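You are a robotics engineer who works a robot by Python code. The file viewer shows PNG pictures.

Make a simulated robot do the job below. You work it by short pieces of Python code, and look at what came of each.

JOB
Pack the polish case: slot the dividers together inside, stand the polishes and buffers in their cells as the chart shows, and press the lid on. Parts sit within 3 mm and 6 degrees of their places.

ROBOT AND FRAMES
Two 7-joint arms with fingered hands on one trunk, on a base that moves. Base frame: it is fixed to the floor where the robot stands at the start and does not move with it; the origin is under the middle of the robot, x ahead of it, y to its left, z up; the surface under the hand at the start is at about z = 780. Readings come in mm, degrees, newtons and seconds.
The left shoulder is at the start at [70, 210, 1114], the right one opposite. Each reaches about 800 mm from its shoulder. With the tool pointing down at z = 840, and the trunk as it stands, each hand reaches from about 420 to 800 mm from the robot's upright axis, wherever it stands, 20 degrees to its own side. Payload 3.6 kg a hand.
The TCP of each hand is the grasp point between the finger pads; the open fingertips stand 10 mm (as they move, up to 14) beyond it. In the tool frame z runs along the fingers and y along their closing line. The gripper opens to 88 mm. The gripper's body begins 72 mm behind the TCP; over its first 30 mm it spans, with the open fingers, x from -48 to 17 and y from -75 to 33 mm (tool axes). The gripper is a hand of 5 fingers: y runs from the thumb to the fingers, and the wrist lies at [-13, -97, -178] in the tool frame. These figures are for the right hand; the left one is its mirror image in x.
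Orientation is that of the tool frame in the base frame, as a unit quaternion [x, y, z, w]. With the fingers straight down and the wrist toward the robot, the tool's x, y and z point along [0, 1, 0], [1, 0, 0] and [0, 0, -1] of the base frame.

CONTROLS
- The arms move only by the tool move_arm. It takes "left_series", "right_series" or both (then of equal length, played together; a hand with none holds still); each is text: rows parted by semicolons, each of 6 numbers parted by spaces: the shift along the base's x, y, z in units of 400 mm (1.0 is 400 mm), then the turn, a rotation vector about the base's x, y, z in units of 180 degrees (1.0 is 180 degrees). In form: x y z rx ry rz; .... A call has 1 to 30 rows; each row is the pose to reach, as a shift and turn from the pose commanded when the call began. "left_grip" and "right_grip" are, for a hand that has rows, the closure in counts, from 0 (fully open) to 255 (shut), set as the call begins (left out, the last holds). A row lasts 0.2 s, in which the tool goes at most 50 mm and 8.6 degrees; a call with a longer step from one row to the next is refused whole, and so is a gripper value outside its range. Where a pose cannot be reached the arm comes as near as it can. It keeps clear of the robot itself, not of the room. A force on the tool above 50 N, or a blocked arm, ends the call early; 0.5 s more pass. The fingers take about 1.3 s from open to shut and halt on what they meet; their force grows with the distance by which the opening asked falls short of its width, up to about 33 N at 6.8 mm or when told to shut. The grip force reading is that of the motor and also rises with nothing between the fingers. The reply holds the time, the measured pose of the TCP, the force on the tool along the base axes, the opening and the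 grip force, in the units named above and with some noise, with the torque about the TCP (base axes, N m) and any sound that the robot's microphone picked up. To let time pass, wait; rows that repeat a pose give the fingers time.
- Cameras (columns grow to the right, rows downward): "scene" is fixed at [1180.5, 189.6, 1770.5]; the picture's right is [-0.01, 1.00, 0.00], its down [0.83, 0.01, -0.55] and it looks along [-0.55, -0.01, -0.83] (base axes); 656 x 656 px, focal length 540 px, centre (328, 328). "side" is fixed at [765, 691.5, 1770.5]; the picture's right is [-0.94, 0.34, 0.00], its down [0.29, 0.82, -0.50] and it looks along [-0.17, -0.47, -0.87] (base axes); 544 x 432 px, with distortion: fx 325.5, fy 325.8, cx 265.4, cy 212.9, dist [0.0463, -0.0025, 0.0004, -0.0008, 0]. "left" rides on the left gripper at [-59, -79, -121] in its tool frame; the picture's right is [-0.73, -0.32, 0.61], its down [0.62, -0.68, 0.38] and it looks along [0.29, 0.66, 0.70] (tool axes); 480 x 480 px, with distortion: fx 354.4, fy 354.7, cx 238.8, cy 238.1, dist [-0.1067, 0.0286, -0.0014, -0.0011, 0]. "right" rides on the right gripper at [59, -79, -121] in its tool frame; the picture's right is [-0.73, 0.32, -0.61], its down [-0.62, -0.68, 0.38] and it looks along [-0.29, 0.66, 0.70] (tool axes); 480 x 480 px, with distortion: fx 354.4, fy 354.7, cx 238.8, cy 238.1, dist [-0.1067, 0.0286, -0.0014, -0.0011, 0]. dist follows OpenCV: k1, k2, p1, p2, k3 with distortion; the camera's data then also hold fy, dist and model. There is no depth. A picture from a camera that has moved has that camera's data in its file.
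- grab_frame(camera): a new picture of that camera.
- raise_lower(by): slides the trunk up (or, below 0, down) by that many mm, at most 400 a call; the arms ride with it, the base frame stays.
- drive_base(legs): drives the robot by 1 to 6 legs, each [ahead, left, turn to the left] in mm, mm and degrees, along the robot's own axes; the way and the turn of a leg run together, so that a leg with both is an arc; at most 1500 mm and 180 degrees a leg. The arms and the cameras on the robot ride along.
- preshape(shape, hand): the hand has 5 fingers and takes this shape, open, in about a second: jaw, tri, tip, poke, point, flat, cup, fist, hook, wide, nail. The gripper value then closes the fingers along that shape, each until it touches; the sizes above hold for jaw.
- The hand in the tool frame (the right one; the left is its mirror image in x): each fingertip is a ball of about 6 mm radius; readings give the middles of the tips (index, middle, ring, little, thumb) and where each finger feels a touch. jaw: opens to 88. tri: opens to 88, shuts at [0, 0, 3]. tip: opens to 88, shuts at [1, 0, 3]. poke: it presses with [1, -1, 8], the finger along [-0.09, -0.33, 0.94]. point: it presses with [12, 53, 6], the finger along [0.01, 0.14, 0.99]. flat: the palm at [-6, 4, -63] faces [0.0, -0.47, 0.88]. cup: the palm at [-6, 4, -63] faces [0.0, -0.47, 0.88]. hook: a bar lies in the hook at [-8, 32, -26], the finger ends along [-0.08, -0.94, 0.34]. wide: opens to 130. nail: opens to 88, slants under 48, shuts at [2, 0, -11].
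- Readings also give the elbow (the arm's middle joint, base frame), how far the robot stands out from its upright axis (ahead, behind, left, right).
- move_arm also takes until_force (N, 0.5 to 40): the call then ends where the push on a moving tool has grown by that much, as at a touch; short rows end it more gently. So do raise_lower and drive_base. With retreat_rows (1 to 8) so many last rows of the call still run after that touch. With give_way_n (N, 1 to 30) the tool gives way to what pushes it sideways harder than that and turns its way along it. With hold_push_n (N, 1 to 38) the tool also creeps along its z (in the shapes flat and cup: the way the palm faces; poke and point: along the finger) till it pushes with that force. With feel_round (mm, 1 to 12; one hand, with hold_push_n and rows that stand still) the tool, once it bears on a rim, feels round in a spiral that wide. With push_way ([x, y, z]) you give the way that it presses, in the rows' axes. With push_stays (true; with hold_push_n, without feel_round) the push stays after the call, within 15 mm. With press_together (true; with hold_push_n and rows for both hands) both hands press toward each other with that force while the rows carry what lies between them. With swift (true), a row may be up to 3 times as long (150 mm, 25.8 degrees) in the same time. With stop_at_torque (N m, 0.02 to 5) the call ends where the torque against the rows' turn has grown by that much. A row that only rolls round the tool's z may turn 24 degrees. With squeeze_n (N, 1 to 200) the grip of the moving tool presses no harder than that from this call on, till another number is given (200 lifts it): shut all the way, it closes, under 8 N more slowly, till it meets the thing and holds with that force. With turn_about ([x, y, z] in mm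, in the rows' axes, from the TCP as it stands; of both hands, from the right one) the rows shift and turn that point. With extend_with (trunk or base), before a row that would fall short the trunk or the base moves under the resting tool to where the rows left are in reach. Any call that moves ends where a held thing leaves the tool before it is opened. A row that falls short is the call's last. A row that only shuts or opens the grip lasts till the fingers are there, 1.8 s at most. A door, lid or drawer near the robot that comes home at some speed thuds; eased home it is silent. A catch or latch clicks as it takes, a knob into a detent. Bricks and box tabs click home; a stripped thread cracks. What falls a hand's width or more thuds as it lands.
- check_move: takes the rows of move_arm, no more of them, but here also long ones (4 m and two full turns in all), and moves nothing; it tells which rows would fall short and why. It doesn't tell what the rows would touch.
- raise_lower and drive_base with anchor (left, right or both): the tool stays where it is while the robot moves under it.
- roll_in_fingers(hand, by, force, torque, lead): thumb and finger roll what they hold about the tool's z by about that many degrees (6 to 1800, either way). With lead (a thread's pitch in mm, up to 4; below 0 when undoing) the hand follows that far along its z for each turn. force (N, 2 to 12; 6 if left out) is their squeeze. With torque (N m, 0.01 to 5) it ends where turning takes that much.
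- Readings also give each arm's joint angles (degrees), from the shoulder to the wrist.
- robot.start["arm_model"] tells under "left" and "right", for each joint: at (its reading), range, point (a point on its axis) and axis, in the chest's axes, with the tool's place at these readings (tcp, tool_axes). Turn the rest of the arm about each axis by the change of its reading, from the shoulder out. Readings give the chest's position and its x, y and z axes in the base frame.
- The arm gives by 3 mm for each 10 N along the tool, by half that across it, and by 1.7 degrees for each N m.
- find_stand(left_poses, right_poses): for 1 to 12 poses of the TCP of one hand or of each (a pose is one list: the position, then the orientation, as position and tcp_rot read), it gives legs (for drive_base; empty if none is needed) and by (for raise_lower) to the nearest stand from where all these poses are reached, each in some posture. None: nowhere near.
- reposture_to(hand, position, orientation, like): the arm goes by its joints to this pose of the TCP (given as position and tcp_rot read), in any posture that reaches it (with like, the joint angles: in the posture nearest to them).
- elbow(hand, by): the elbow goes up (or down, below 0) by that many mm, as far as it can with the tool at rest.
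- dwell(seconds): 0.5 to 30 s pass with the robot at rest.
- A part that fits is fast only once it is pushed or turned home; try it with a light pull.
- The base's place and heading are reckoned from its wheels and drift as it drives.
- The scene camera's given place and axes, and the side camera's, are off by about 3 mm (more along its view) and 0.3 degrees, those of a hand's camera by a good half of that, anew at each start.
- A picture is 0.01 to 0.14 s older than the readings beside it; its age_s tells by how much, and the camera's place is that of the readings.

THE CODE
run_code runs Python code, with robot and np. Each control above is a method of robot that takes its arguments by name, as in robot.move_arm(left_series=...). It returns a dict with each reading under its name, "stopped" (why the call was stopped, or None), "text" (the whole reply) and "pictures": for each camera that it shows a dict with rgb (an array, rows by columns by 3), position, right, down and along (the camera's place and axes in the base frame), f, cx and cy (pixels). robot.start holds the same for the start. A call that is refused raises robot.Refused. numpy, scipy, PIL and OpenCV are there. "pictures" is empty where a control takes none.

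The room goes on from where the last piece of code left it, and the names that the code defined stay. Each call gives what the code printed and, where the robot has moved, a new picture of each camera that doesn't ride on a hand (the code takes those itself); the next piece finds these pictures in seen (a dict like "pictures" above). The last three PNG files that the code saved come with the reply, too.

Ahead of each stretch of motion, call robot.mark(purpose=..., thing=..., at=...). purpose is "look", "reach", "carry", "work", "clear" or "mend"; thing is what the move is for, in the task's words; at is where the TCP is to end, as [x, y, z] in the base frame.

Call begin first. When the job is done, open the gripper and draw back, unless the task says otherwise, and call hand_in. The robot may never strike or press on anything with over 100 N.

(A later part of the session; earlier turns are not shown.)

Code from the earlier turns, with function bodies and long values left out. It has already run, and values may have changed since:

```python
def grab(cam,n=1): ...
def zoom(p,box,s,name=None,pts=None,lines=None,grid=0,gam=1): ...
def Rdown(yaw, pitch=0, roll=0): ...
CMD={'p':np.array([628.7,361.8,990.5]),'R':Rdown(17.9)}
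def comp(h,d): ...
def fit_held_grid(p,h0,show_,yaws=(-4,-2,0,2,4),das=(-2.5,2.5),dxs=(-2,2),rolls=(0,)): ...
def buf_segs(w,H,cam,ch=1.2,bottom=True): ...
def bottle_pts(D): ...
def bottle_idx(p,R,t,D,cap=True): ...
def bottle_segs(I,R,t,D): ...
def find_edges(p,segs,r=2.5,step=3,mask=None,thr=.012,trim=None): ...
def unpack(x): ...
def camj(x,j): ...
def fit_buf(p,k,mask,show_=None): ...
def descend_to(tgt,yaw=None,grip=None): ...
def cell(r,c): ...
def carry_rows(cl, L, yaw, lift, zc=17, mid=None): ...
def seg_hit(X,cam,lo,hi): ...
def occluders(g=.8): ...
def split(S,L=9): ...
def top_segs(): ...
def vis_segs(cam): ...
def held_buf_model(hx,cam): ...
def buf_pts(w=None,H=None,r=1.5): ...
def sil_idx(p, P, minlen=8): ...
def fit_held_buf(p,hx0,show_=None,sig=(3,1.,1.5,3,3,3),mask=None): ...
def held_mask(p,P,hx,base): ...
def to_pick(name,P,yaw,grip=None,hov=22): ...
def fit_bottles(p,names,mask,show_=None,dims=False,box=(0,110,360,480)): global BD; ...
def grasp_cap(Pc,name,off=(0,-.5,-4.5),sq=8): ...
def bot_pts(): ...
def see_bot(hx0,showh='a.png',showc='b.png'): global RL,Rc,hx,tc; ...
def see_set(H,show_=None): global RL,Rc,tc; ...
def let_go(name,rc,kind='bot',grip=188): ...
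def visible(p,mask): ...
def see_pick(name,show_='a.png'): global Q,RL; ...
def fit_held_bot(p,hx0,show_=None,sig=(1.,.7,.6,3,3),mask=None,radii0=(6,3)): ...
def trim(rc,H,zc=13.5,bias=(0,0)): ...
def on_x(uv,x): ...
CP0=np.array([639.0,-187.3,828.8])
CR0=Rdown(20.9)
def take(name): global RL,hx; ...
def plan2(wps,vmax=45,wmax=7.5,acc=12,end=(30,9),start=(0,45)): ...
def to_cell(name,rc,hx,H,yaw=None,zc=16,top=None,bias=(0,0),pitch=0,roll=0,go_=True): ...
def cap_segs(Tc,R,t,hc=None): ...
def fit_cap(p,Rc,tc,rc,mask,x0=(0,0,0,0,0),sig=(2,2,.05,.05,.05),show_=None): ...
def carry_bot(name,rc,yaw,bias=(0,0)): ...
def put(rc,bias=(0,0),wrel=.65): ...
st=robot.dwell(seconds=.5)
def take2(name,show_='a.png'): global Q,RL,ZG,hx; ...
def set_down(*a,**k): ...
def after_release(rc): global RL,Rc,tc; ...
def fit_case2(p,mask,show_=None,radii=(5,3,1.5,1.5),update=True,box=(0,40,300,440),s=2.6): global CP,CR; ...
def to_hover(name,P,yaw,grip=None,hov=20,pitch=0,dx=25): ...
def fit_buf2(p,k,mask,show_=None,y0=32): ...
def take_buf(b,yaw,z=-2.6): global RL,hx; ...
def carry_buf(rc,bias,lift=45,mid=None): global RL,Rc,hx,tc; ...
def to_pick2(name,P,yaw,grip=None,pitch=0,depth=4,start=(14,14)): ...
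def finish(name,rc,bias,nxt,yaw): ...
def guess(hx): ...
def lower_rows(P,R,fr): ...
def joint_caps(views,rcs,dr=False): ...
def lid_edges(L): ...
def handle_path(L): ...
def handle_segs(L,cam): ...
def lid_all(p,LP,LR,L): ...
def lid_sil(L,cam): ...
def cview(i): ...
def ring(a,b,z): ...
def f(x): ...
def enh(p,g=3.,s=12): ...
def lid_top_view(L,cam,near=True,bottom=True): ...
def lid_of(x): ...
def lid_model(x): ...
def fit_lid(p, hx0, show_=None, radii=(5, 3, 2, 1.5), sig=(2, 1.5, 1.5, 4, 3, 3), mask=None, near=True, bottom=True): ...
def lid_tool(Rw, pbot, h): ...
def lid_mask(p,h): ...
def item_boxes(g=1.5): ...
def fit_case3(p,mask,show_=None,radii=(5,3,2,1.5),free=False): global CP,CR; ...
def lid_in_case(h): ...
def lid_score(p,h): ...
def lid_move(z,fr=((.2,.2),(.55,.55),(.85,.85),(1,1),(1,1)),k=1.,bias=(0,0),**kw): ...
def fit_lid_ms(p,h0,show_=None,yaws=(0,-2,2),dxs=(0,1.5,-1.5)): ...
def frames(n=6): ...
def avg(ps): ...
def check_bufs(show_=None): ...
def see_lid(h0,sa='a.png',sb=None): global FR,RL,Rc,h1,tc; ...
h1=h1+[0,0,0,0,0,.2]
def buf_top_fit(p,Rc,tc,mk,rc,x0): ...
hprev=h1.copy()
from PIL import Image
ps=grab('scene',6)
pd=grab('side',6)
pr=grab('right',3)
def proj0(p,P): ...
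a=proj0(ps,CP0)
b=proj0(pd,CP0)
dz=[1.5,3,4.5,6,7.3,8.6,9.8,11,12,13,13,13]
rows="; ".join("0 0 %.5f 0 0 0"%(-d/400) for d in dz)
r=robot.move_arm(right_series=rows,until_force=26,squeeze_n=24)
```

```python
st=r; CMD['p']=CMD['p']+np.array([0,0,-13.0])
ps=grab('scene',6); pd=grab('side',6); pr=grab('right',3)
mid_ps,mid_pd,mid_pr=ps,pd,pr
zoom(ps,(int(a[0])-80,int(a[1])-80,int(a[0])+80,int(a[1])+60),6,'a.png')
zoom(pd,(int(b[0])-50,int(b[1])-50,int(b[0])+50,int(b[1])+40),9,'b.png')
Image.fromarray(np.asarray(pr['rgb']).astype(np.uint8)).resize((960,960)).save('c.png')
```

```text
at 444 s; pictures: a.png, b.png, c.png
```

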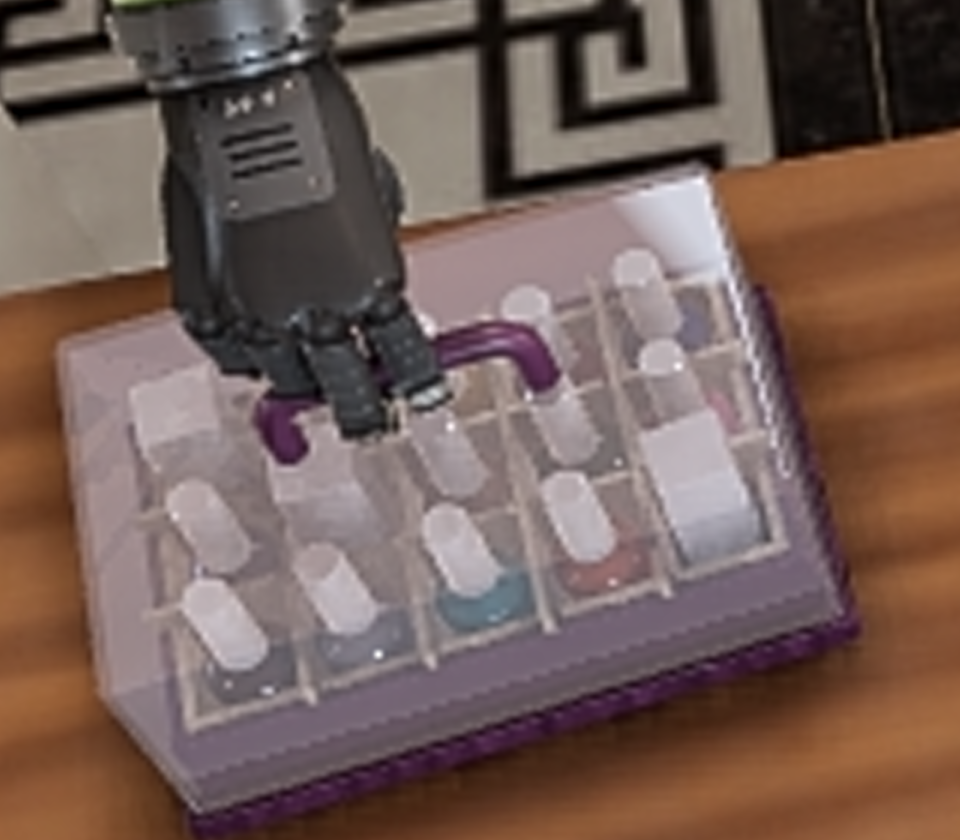

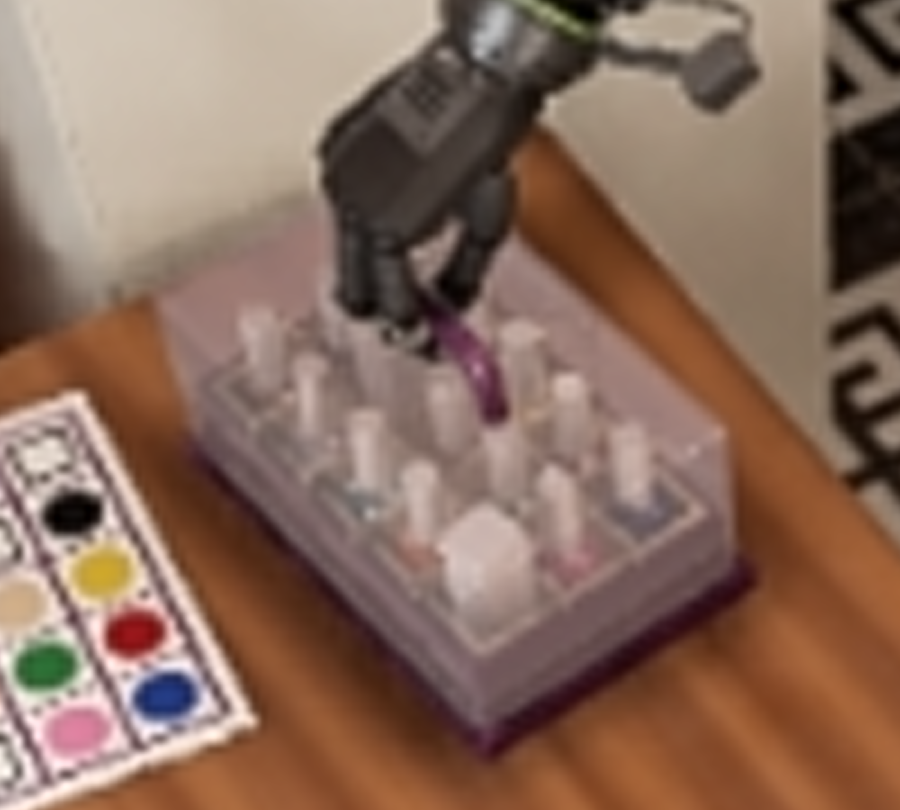

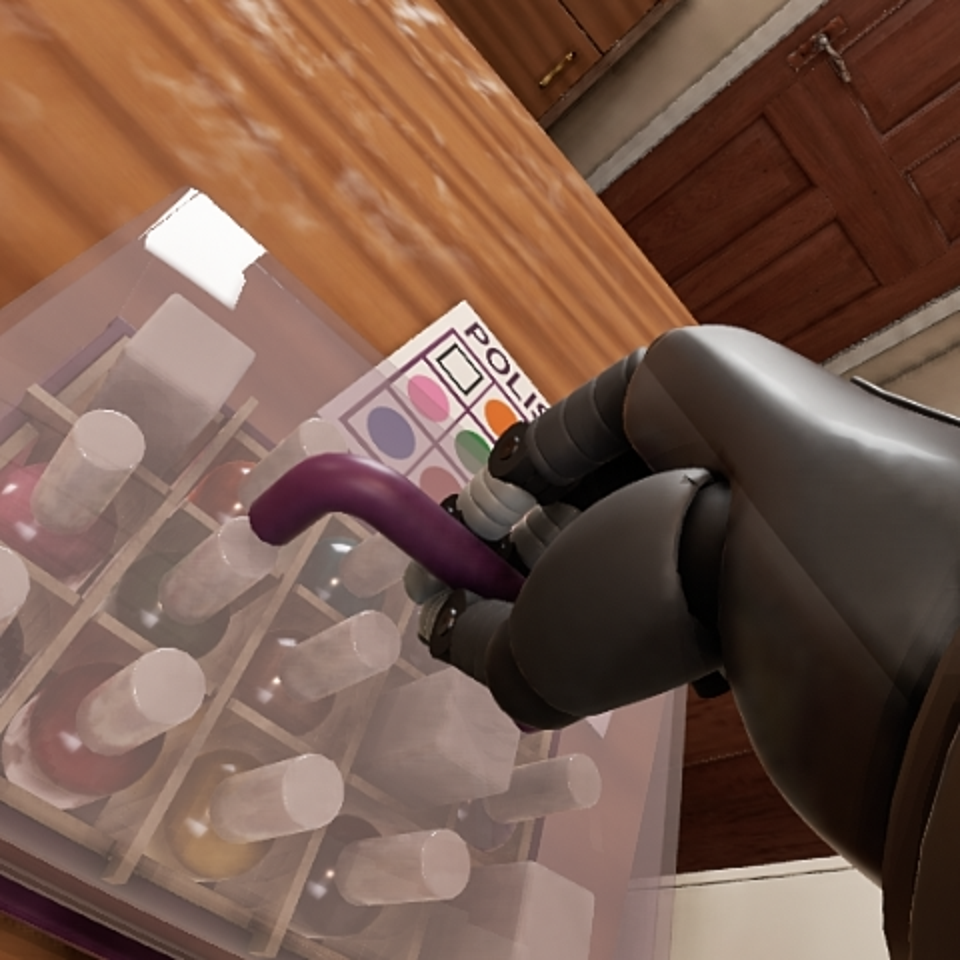

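```python
h0=np.array(h1,float).copy(); h0[2]-=11; h0[1]+=1
out=see_lid(h0)
print(out if out is None else [np.round(o,2) for o in out])
print(np.round(h1,2))
```

```text
[254]
n [317] med|r| [0.22]
lid in hand [ -0.26   3.07 -11.3    5.69   2.19  -1.13] sd [0.05 0.08 0.04 0.04 0.03 0.05]
n [410] med|r| [0.21]
case d [-0.58 -0.43 -0.    0.05 -0.18  0.22] sd [0.02 0.04 0.09 0.06 0.05 0.03] world [ 638.57 -188.35  829.75] [20.68 -0.05 -0.18]
[[6.8, 2.7, 0.6], [-7.8, 1.8, -0.4], [-21.0, -4.3, -55.2], [-31.3, -3.7, -58.7], [-0.2, -3.1, -0.2]]
first frame diff [-0.01  0.02  0.01  0.01  0.01 -0.  ]
part in case [-0.06  1.68 32.27] rot [ 0.    0.18 -0.2 ]
 inner mouth corners [array([104.2,  67.5,  32. ]), array([-103.8,   68.2,   32.6]), array([-104.3,  -64.2,   32.6]), array([103.7, -64.9,  32. ])]
[array([[ 1.,  0.,  0.],
       [-0.,  1., -0.],
       [-0.,  0.,  1.]]), array([-0.06,  1.68, 32.27])]
[ -0.26   3.07 -11.3    5.69   2.19  -1.13]
at 444 s; pictures: a.png
```

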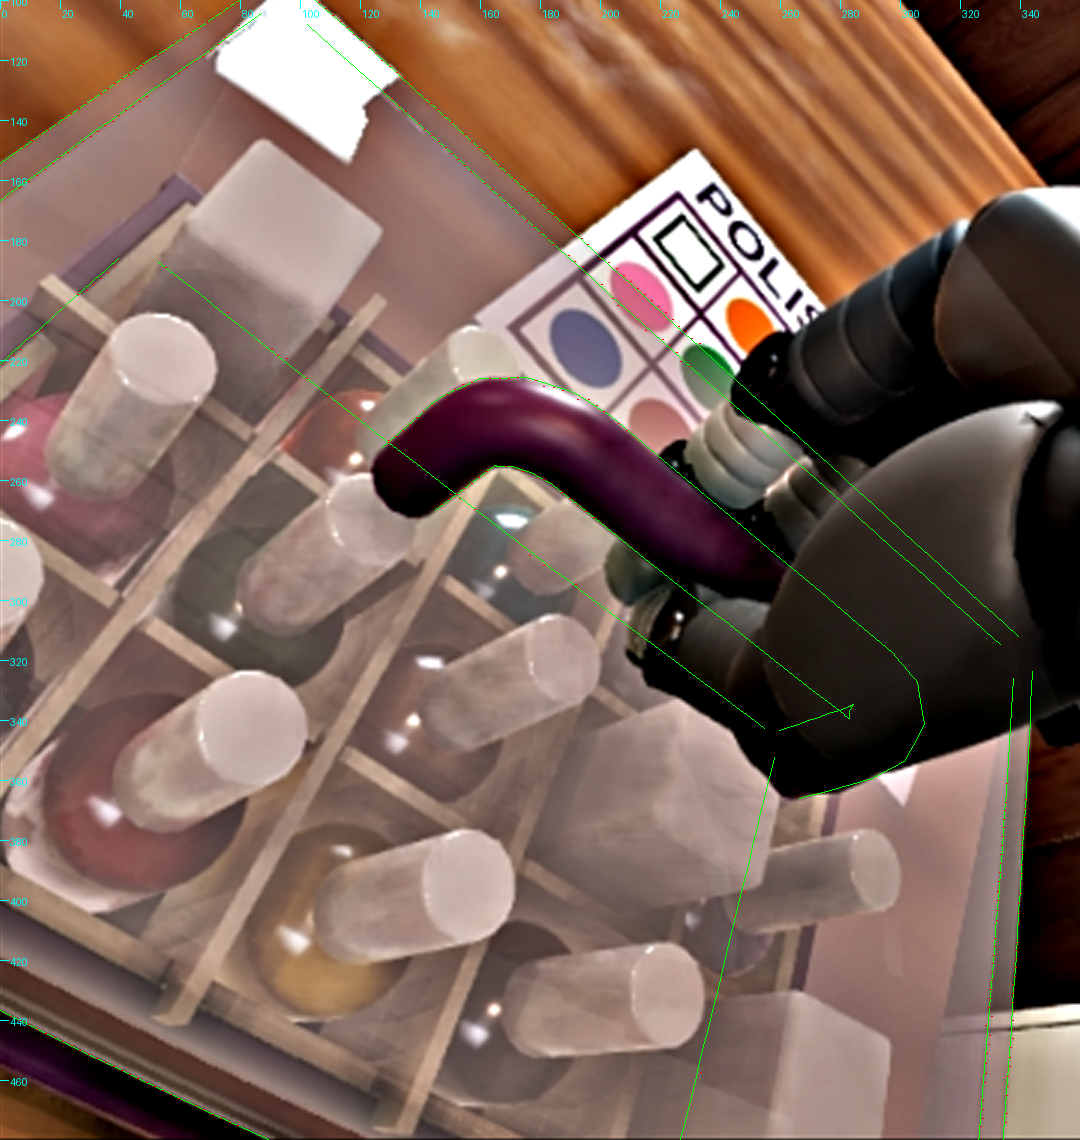

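```python
from scipy.spatial.transform import Rotation as Rot
def raw(ds,rvs=None):
    rvs=rvs if rvs is not None else [np.zeros(3)]*len(ds)
    return "; ".join(" ".join("%.5f"%v for v in list(np.array(d)/400)+list(np.array(w)/np.pi)) for d,w in zip(ds,rvs))
nn=CR0[:,1]; print(nn)
d=-1.7*nn
robot.mark(purpose="mend",thing="lid",at=[float(v) for v in CMD['p']+d])
st=robot.move_arm(right_series=raw([0.5*d,d]))
CMD['p']=CMD['p']+d
print({k:st[k] for k in st if k.startswith('right_') and any(s in k for s in('position','force','width','touch','tips'))}, st['stopped'])
out=see_lid(h1)
```

```text
[0.93 0.36 0.  ]
{'right_position': [639.4, -187.2, 897.8], 'right_ft_force': [0.5, 0.2, 1.9], 'right_gripper_width': 4.3, 'right_grasp_force': 23.7, 'right_fingertips': [[6.8, 2.7, 0.6], [-8.5, 2.7, 0.1], [-21.0, -4.3, -55.2], [-31.3, -3.7, -58.7], [-0.2, -3.1, -0.2]], 'right_touch': [[5.2, 4.9, -4.8], [-6.7, 3.1, -3.3], None, None, [0.2, -2.0, -6.1]]} None
[252]
n [309] med|r| [0.21]
lid in hand [ -0.29   3.36 -11.53   5.68   2.2   -1.15] sd [0.05 0.08 0.04 0.04 0.03 0.05]
n [427] med|r| [0.2]
case d [ 0.03 -0.05 -0.01  0.06 -0.16  0.21] sd [0.02 0.04 0.09 0.05 0.05 0.03] world [ 638.51 -188.34  829.75] [20.69 -0.06 -0.16]
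[[6.8, 2.7, 0.6], [-8.5, 2.7, 0.1], [-21.0, -4.3, -55.2], [-31.3, -3.7, -58.7], [-0.2, -3.1, -0.2]]
first frame diff [ 0.    0.01  0.01  0.   -0.   -0.01]
part in case [ 0.59  1.7  32.24] rot [-0.    0.17 -0.24]
 inner mouth corners [array([104.9,  67.5,  31.9]), array([-103.1,   68.3,   32.5]), array([-103.7,  -64.1,   32.5]), array([104.3, -64.9,  31.9])]
at 445 s; pictures: scene, side, a.png
```

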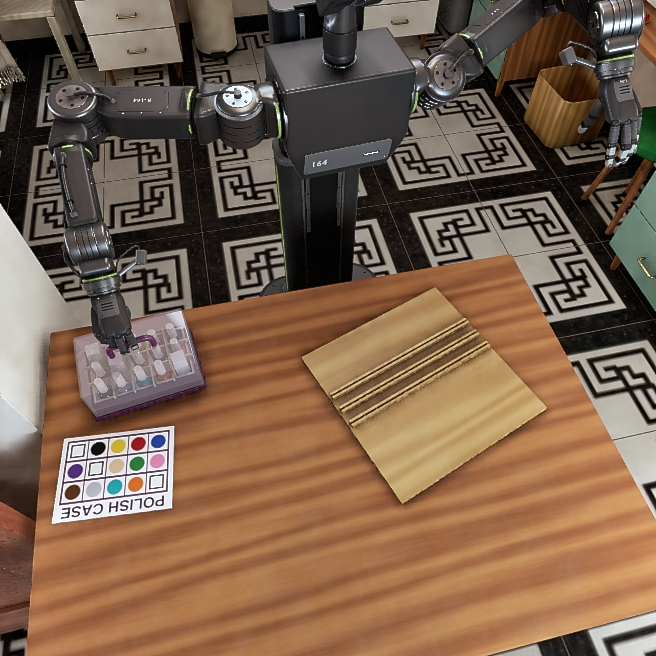

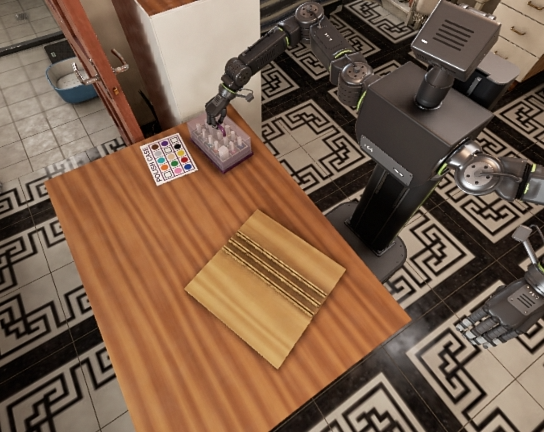

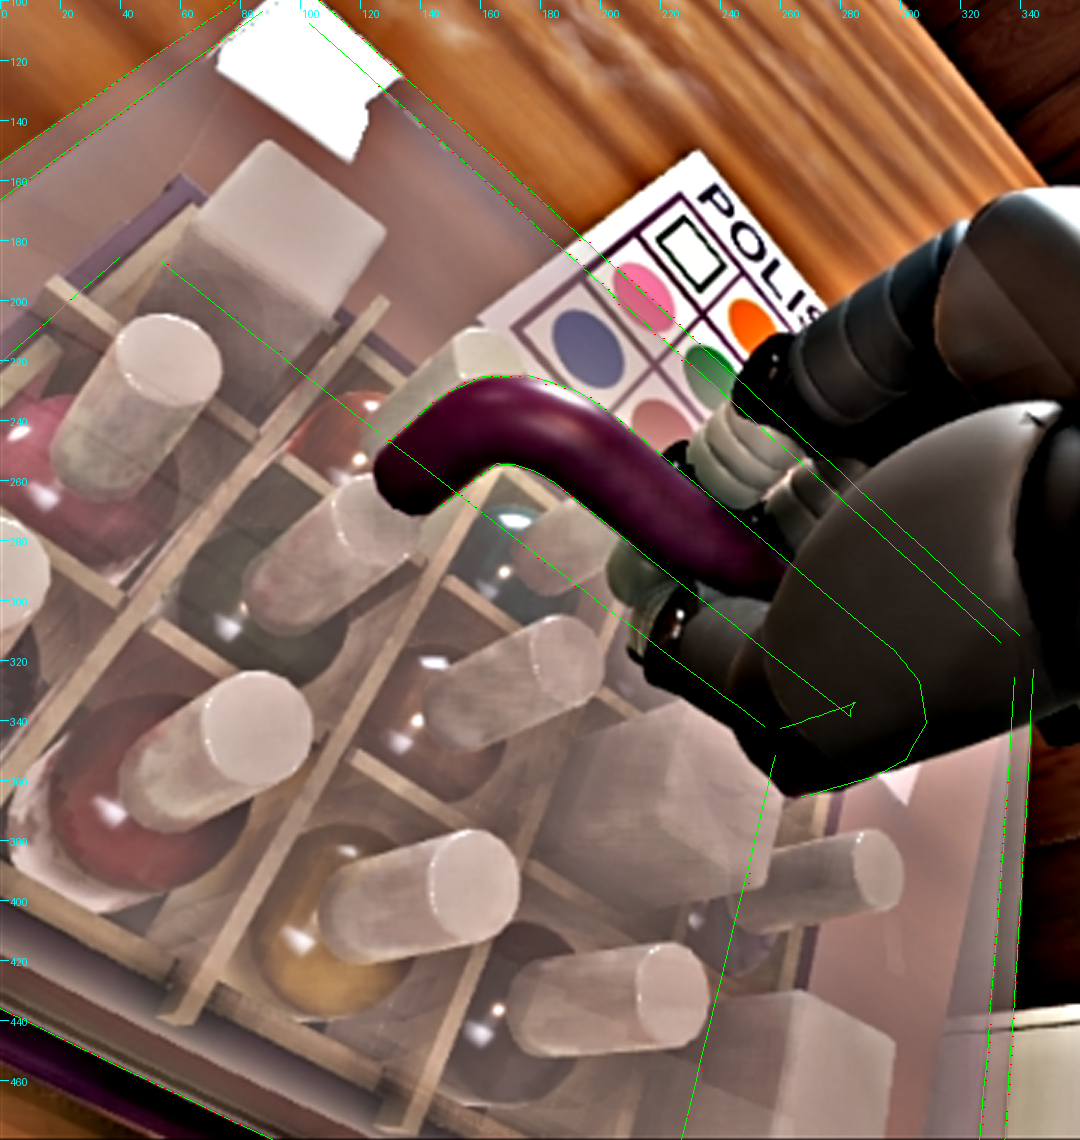

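```python
d=-1.9*nn-0.4*CR0[:,0]
robot.mark(purpose="mend",thing="lid",at=[float(v) for v in CMD['p']+d])
st=robot.move_arm(right_series=raw([0.5*d,d]))
CMD['p']=CMD['p']+d
print({k:st[k] for k in st if k.startswith('right_') and any(s in k for s in('position','force','width','touch','tips'))}, st['stopped'])
out=see_lid(h1)
```

```text
{'right_position': [636.7, -188.8, 896.5], 'right_ft_force': [0.2, 0.2, 1.0], 'right_gripper_width': 4.3, 'right_grasp_force': 23.8, 'right_fingertips': [[6.3, 1.8, 1.0], [-9.0, 1.1, -0.3], [-21.0, -4.3, -55.2], [-31.3, -3.7, -58.7], [-0.2, -2.3, -0.4]], 'right_touch': [[8.3, 8.5, -10.3], None, None, None, [-1.1, -2.3, -5.2]]} None
[255]
n [311] med|r| [0.21]
lid in hand [ -0.42   3.32 -12.09   5.64   2.25  -1.61] sd [0.05 0.08 0.04 0.04 0.03 0.05]
n [406] med|r| [0.18]
case d [ 0.03  1.27  0.28  0.04 -0.11  0.05] sd [0.02 0.04 0.09 0.06 0.05 0.03] world [ 639.69 -187.86  829.47] [20.85 -0.04 -0.11]
[[6.3, 1.8, 1.0], [-9.0, 1.1, -0.3], [-21.0, -4.3, -55.2], [-31.3, -3.7, -58.7], [-0.2, -2.3, -0.4]]
first frame diff [-0.02  0.03 -0.01  0.01  0.01 -0.04]
part in case [ 0.53 -1.08 32.25] rot [ 0.05  0.18 -0.69]
 inner mouth corners [array([105.3,  63.9,  32. ]), array([-102.7,   66.4,   32.6]), array([-104.3,  -66. ,   32.5]), array([103.7, -68.5,  31.9])]
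at 446 s; pictures: scene, side, a.png
```

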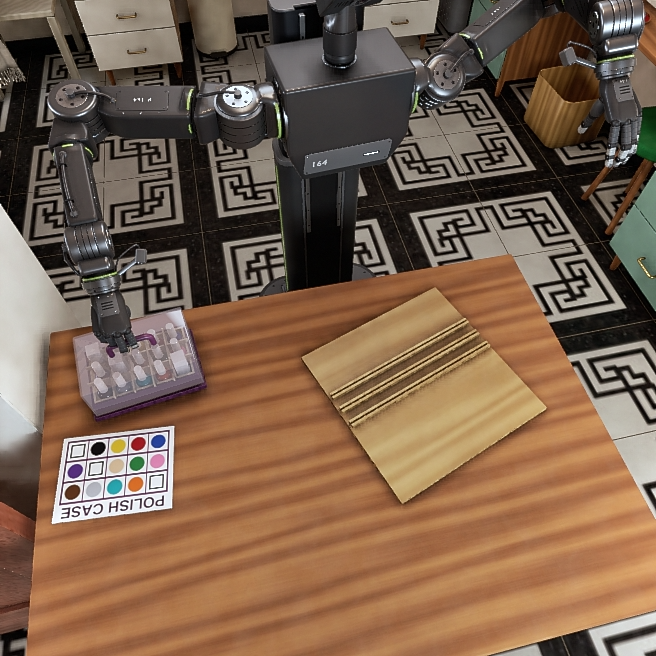

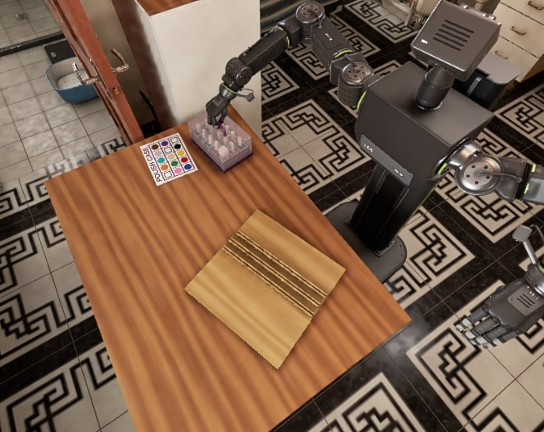

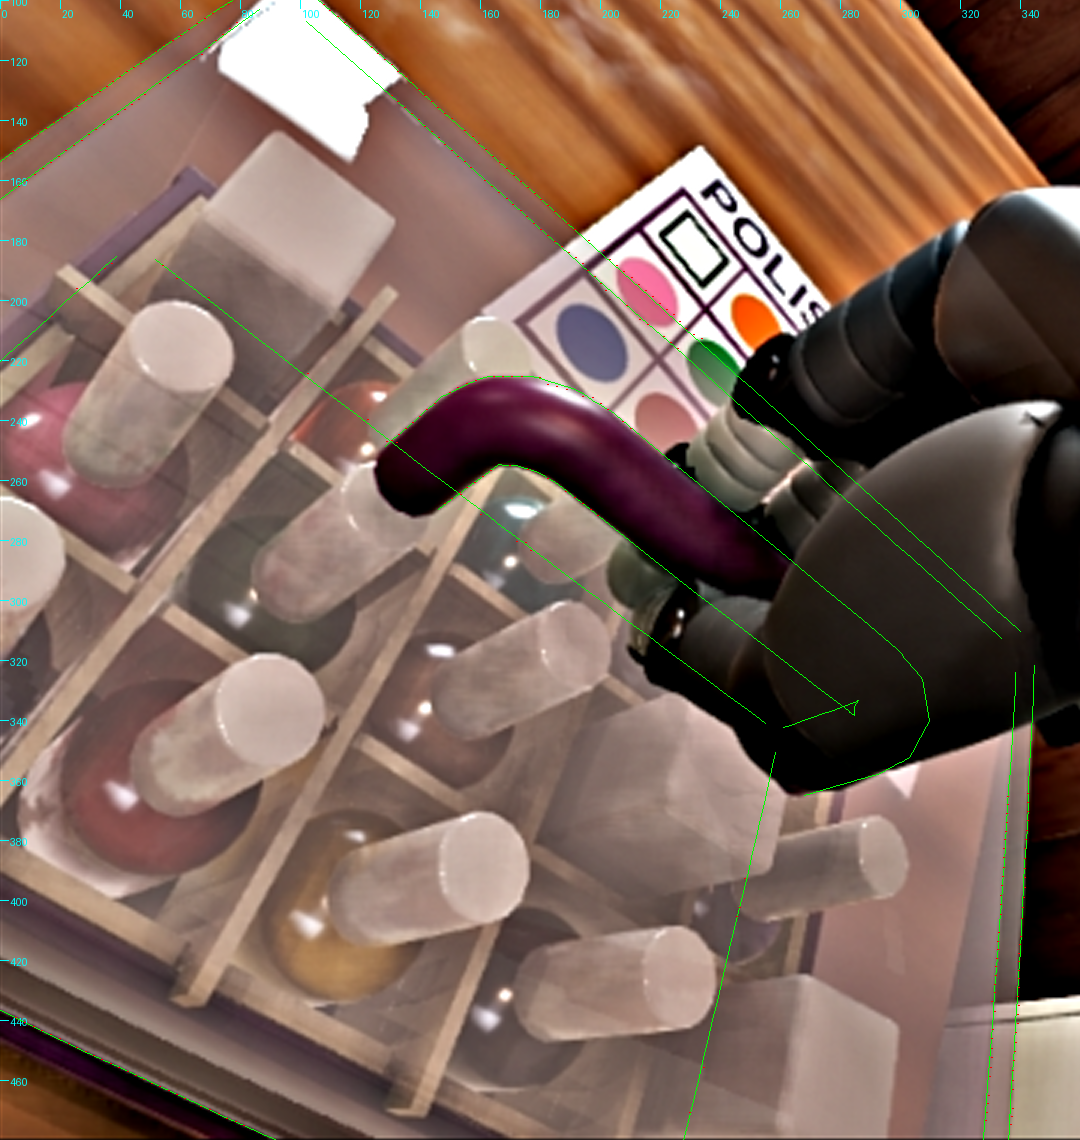

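```python
R1=Rdown(20.4)
rv=Rot.from_matrix(R1@CMD['R'].T).as_rotvec(); print(np.degrees(rv))
sh=np.array([0.8,0.9,0])
ds=[np.zeros(3),np.array([0,0,-0.5])+0.2*sh,np.array([0,0,-2.0])+0.6*sh,np.array([0,0,-4.0])+sh]
rvs=[0*rv,0.25*rv,0.7*rv,rv]
z=-4.0
for k in range(14):
    z-=1.6; ds.append(sh+np.array([0,0,z])); rvs.append(rv)
robot.mark(purpose="work",thing="lid",at=[637.5,-188.0,885.0])
r=robot.move_arm(right_series=raw(ds,rvs),right_grip=188,until_force=26,squeeze_n=200)
print(r['text'][r['text'].find('right_position'):])
st=r
```

```text
[0.15 6.04 0.42]
right_position: [638.5, -189.2, 889.1]
right_tcp_rot: [0.571, 0.821, 0.0, 0.0]
right_ft_force: [-1.8, -0.7, 0.8]
right_torque: [0.01, -0.03, 0.01]
right_gripper_width: 17.0
right_grasp_force: 14.8
right_shape: tri
right_fingertips: [[5.7, 8.1, 1.0], [-7.8, 6.9, 0.0], [-20.9, -6.5, -49.8], [-29.9, -7.8, -55.3], [2.2, -0.4, -3.5]]
right_touch: [-, -, -, -, [2.1, -1.8, -9.7]]
right_joint angles: [78.6, 107.5, -90.9, 108.1, 91.2, -40.8, -2.6]
right_elbow: [274.0, -296.8, 1130.3]
right joints allow a turn about the tool's z of: [70.0, -70.0]
trunk travel left (down, up): [-654.0, 286.0]
robot x, y, heading: [110.7, 185.5, 17.8]
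stands out: [433.0, 267.0, 556.0, 588.0]
chest position: [110.2, 187.8, 1116.8]
chest axes: [[0.9516, 0.3073, -0.0002], [-0.3073, 0.9516, -0.0001], [0.0002, 0.0002, 1.0]]
heard: snap
stopped in row 14 (right hand): the force on the tool changed by as much as was asked; the commanded pose now lies on the row's line, as far along as the tool got
at 451 s; pictures: scene, side
```

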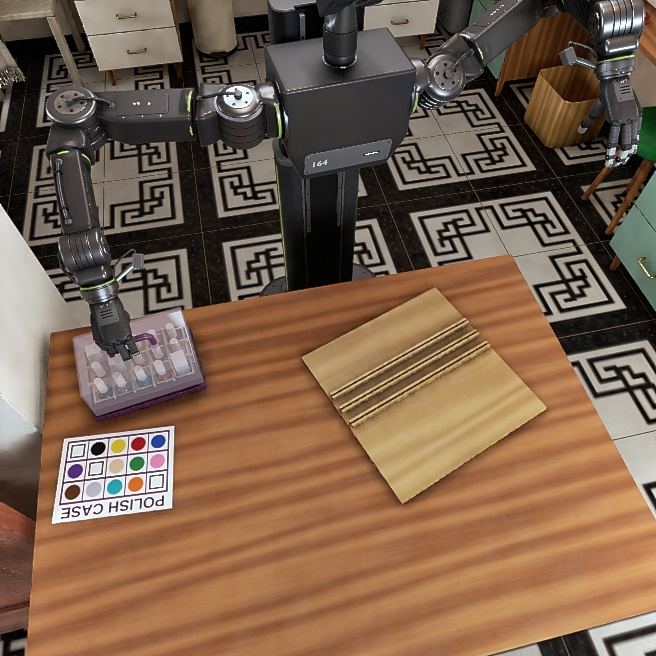

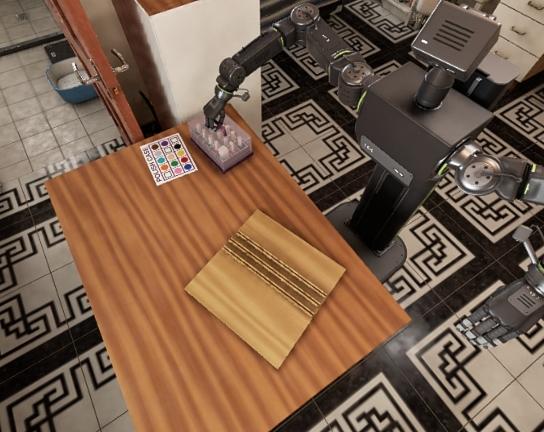

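```python
CMD['R']=R1; CMD['p']=np.array(st['right_position'],float)
ps=grab('scene',6); pd=grab('side',6)
post_ps,post_pd=ps,pd
h0=np.array([0,1.0,-16,0.0,0.0,-0.5])
out=see_lid(h0)
zoom(ps,(int(a[0])-80,int(a[1])-80,int(a[0])+80,int(a[1])+60),6,'b.png')
zoom(pd,(int(b[0])-50,int(b[1])-50,int(b[0])+50,int(b[1])+40),9,'c.png')
```

```text
Traceback (most recent call last):
  File "code185", line 5, in <module>
    out=see_lid(h0)
  File "code172", line 7, in see_lid
    FR=frames(7); RL=avg(FR[1:]); LIDV.append(RL); h1=fit_lid_ms(RL,h0,sa); Rc,tc=fit_case3(RL,lid_mask(RL,h1),sb); print(st['right_fingertips'])
                                                      ~~~~~~~~~~^^^^^^^^^^
  File "code168", line 7, in fit_lid_ms
    h=fit_lid(p,h0+[dx,0,0,0,0,dyaw],None,bottom=False,near=False,radii=(4,2.5),sig=(2,1,.7,3,3,3)); h=fit_lid(p,h,None,radii=(2,1.5))
  File "code162", line 8, in fit_lid
    Tc=toolcam(p); mask=HMall if mask is None else mask; R0_=rv(hx0[3:6])
                                                             ~~^^^^^^^^^^
TypeError: 'numpy.ndarray' object is not callable
at 451 s; pictures: none, as the robot has not moved
```

```python
rv=lambda v: Rot.from_rotvec(np.radians(np.array(v,float))).as_matrix()
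out=see_lid(h0)
a=proj0(ps,CP0);b=proj0(pd,CP0)
zoom(ps,(int(a[0])-80,int(a[1])-80,int(a[0])+80,int(a[1])+60),6,'b.png')
zoom(pd,(int(b[0])-50,int(b[1])-50,int(b[0])+50,int(b[1])+40),9,'c.png')
```

```text
[255]
n [315] med|r| [0.2]
lid in hand [  0.7   -1.08 -18.92  -0.03  -0.18  -0.97] sd [0.05 0.08 0.04 0.04 0.03 0.05]
n [541] med|r| [0.16]
case d [ 0.16 -0.55 -0.17  0.03 -0.19  0.17] sd [0.02 0.03 0.08 0.05 0.04 0.02] world [ 639.11 -187.91  829.64] [20.73 -0.03 -0.19]
[[5.7, 8.1, 1.0], [-7.8, 6.9, 0.0], [-20.9, -6.5, -49.8], [-29.9, -7.8, -55.3], [2.2, -0.4, -3.5]]
first frame diff [-0.    0.01  0.01  0.01  0.   -0.01]
part in case [ 0.37 -1.37 32.21] rot [-0.04  0.04 -0.6 ]
 inner mouth corners [array([105.1,  63.7,  32.1]), array([-102.9,   65.9,   32.2]), array([-104.3,  -66.5,   32.3]), array([103.7, -68.7,  32.2])]
at 451 s; pictures: a.png, b.png, c.png
```

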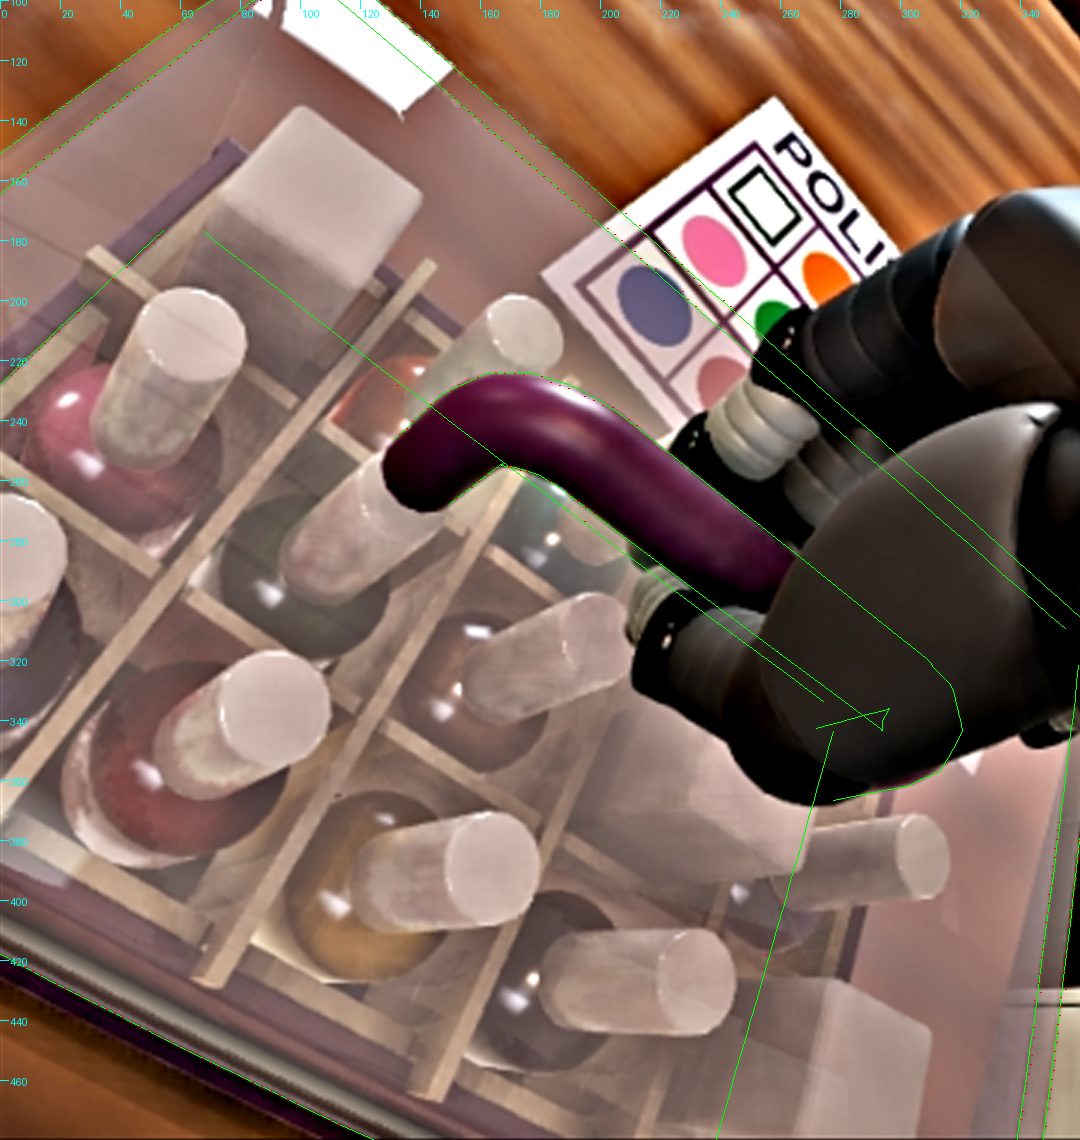

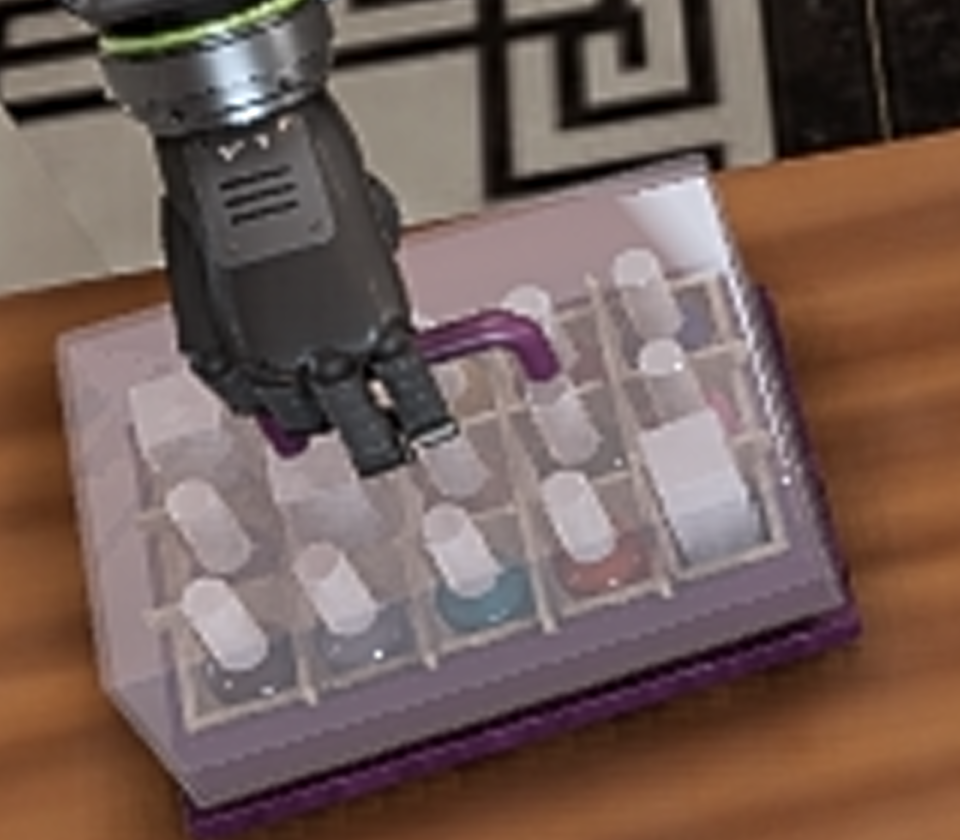

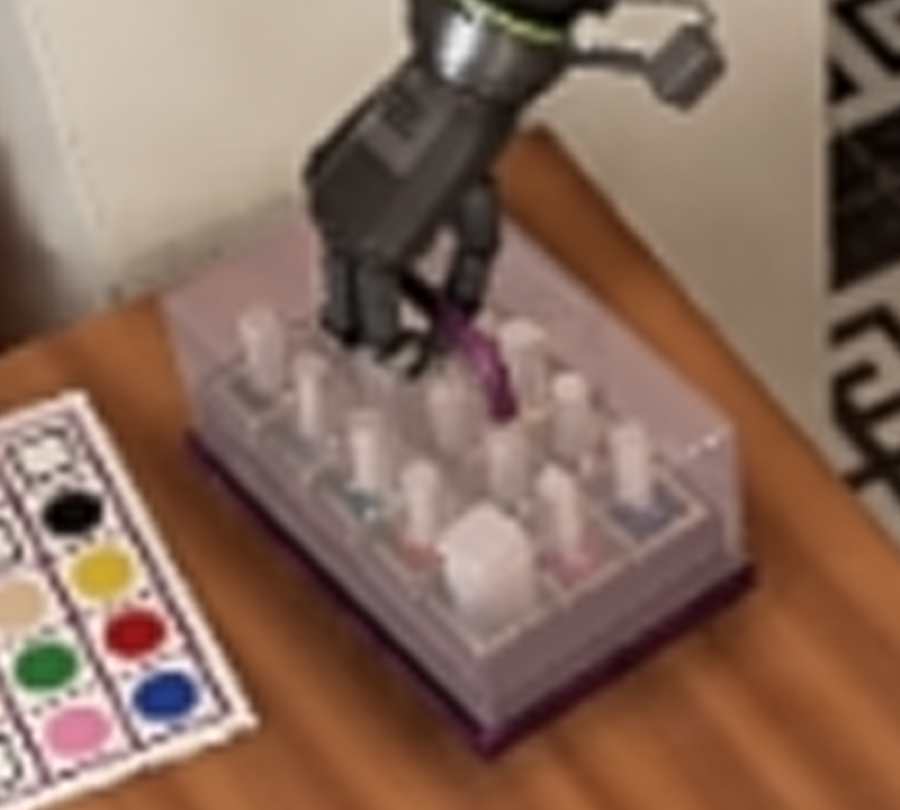

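```python
robot.mark(purpose="work",thing="lid",at=[638.5,-189.2,898.0])
zz=[1.5,3.5,5.5,7,8,8.8,9.6,10.4,11.2,12,12.8,13.6,14.4]
r=robot.move_arm(right_series=raw([np.array([0,0,v]) for v in zz]),right_grip=255,squeeze_n=10,until_force=4)
print(r['text'][r['text'].find('right_position'):])
st=r
h0=np.array(h1); h0[2]+=st['right_position'][2]-889.1
out=see_lid(h0)
```

```text
right_position: [636.7, -190.1, 892.7]
right_tcp_rot: [0.571, 0.821, -0.001, 0.0]
right_ft_force: [-2.0, -0.3, -1.4]
right_torque: [0.02, -0.02, 0.01]
right_gripper_width: 5.2
right_grasp_force: 10.6
right_shape: tri
right_fingertips: [[6.3, 5.7, 1.8], [-7.7, 3.4, 0.8], [-21.3, -3.5, -55.1], [-31.8, -5.6, -58.8], [0.6, -2.4, -0.2]]
right_touch: [-, -, -, -, [0.9, -4.9, -15.9]]
right_joint angles: [78.5, 107.9, -90.5, 108.6, 91.2, -41.0, -2.6]
right_elbow: [270.4, -298.7, 1131.7]
right joints allow a turn about the tool's z of: [70.0, -60.0]
trunk travel left (down, up): [-654.0, 286.0]
robot x, y, heading: [110.7, 185.4, 17.8]
stands out: [428.0, 267.0, 556.0, 588.0]
chest position: [110.4, 187.3, 1117.3]
chest axes: [[0.9516, 0.3073, -0.0004], [-0.3073, 0.9516, 0.0003], [0.0004, -0.0002, 1.0]]
stopped in row 4 (right hand): the held thing left the tool; the commanded pose is now the measured one
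[255, 163, 163, 161, 156, 148, 148]
n [320] med|r| [0.19]
lid in hand [  1.09   1.57 -16.79  -0.04  -0.01  -0.95] sd [0.05 0.07 0.04 0.04 0.03 0.05]
n [525] med|r| [0.16]
case d [ 0.6   0.39  1.3   0.02 -0.16  0.1 ] sd [0.02 0.03 0.08 0.05 0.04 0.02] world [ 639.26 -187.21  828.35] [20.8  -0.02 -0.16]
[[6.3, 5.7, 1.8], [-7.7, 3.4, 0.8], [-21.3, -3.5, -55.1], [-31.8, -5.6, -58.8], [0.6, -2.4, -0.2]]
first frame diff [ 0.   -0.01 -0.01 -0.01 -0.01  0.  ]
part in case [ 0.42 -1.38 32.23] rot [-0.04  0.07 -0.59]
 inner mouth corners [array([105.1,  63.7,  32.1]), array([-102.9,   65.9,   32.3]), array([-104.3,  -66.5,   32.4]), array([103.7, -68.6,  32.1])]
at 452 s; pictures: scene, side, a.png
```

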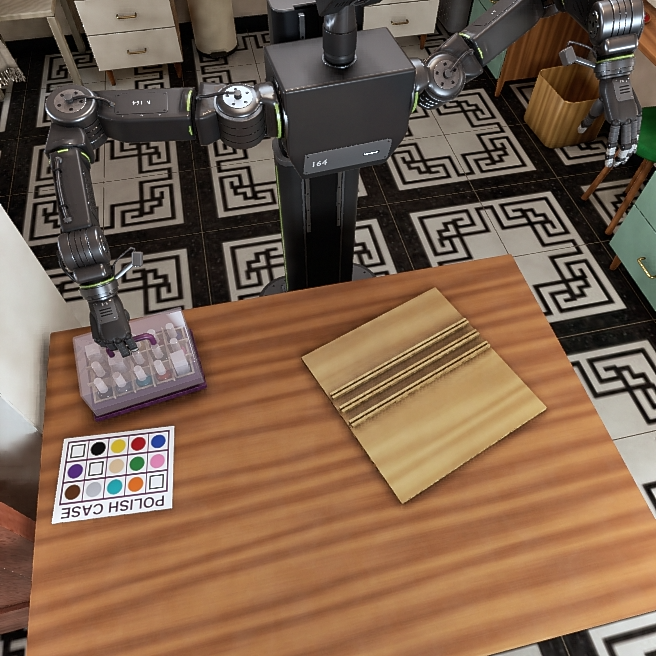

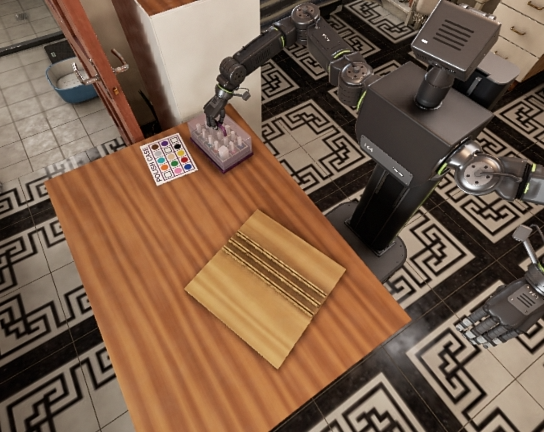

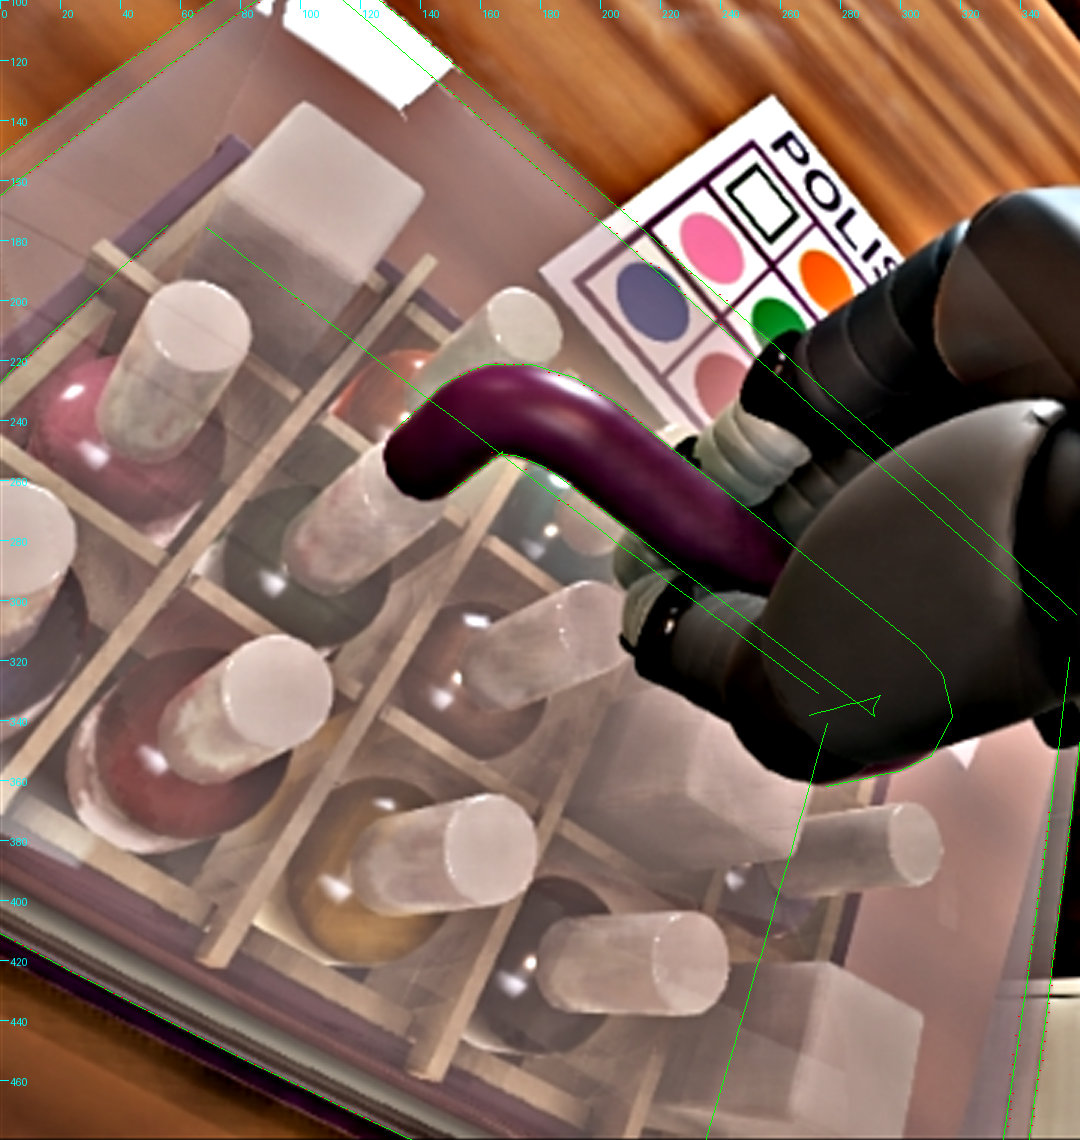

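```python
robot.mark(purpose="work",thing="lid",at=[637.5,-189.6,900.0])
zz=[1.6,3.2,4.4,5.3,6.1,6.9,7.7,8.5,9.3,10.1,10.9,10.9,10.9]
r=robot.move_arm(right_series=raw([np.array([0.8,0.4,0])*min(1,v/4)+np.array([0,0,v]) for v in zz]),until_force=4)
print(r['text'][r['text'].find('right_position'):])
zprev=st['right_position'][2]; st=r
h0=np.array(h1); h0[2]+=st['right_position'][2]-zprev
out=see_lid(h0)
```

```text
right_position: [637.2, -189.8, 893.6]
right_tcp_rot: [0.571, 0.821, -0.001, 0.0]
right_ft_force: [-3.3, -1.5, -3.5]
right_torque: [0.01, -0.04, -0.01]
right_gripper_width: 4.6
right_grasp_force: 9.9
right_shape: tri
right_fingertips: [[7.2, 4.8, 1.6], [-7.2, 3.3, 0.9], [-21.3, -3.5, -55.1], [-31.8, -5.6, -58.8], [1.1, -3.3, 0.1]]
right_touch: [-, -, -, -, [1.3, -1.9, -5.8]]
right_joint angles: [78.4, 107.9, -90.1, 108.7, 91.2, -41.4, -2.4]
right_elbow: [270.4, -298.7, 1131.7]
right joints allow a turn about the tool's z of: [70.0, -60.0]
trunk travel left (down, up): [-654.0, 286.0]
robot x, y, heading: [110.7, 185.4, 17.8]
stands out: [427.0, 267.0, 555.0, 588.0]
chest position: [110.6, 186.2, 1117.6]
chest axes: [[0.9516, 0.3072, -0.0004], [-0.3072, 0.9516, 0.0008], [0.0007, -0.0006, 1.0]]
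stopped in row 4 (right hand): the force on the tool changed by as much as was asked; the commanded pose now lies on the row's line, as far along as the tool got
[252]
n [321] med|r| [0.18]
lid in hand [  0.64   1.2  -15.41  -0.11  -0.07  -0.96] sd [0.05 0.07 0.04 0.04 0.03 0.05]
n [538] med|r| [0.18]
case d [-0.31  0.65  0.58  0.07 -0.11  0.1 ] sd [0.02 0.03 0.07 0.05 0.04 0.02] world [ 639.98 -187.27  827.77] [20.8  -0.07 -0.11]
[[7.2, 4.8, 1.6], [-7.2, 3.3, 0.9], [-21.3, -3.5, -55.1], [-31.8, -5.6, -58.8], [1.1, -3.3, 0.1]]
first frame diff [-0.01  0.02  0.01  0.01  0.01 -0.01]
part in case [ 0.41 -1.32 32.26] rot [-0.08  0.07 -0.6 ]
 inner mouth corners [array([105.1,  63.8,  32. ]), array([-102.9,   66. ,   32.3]), array([-104.3,  -66.4,   32.5]), array([103.7, -68.6,  32.2])]
at 453 s; pictures: scene, side, a.png
```

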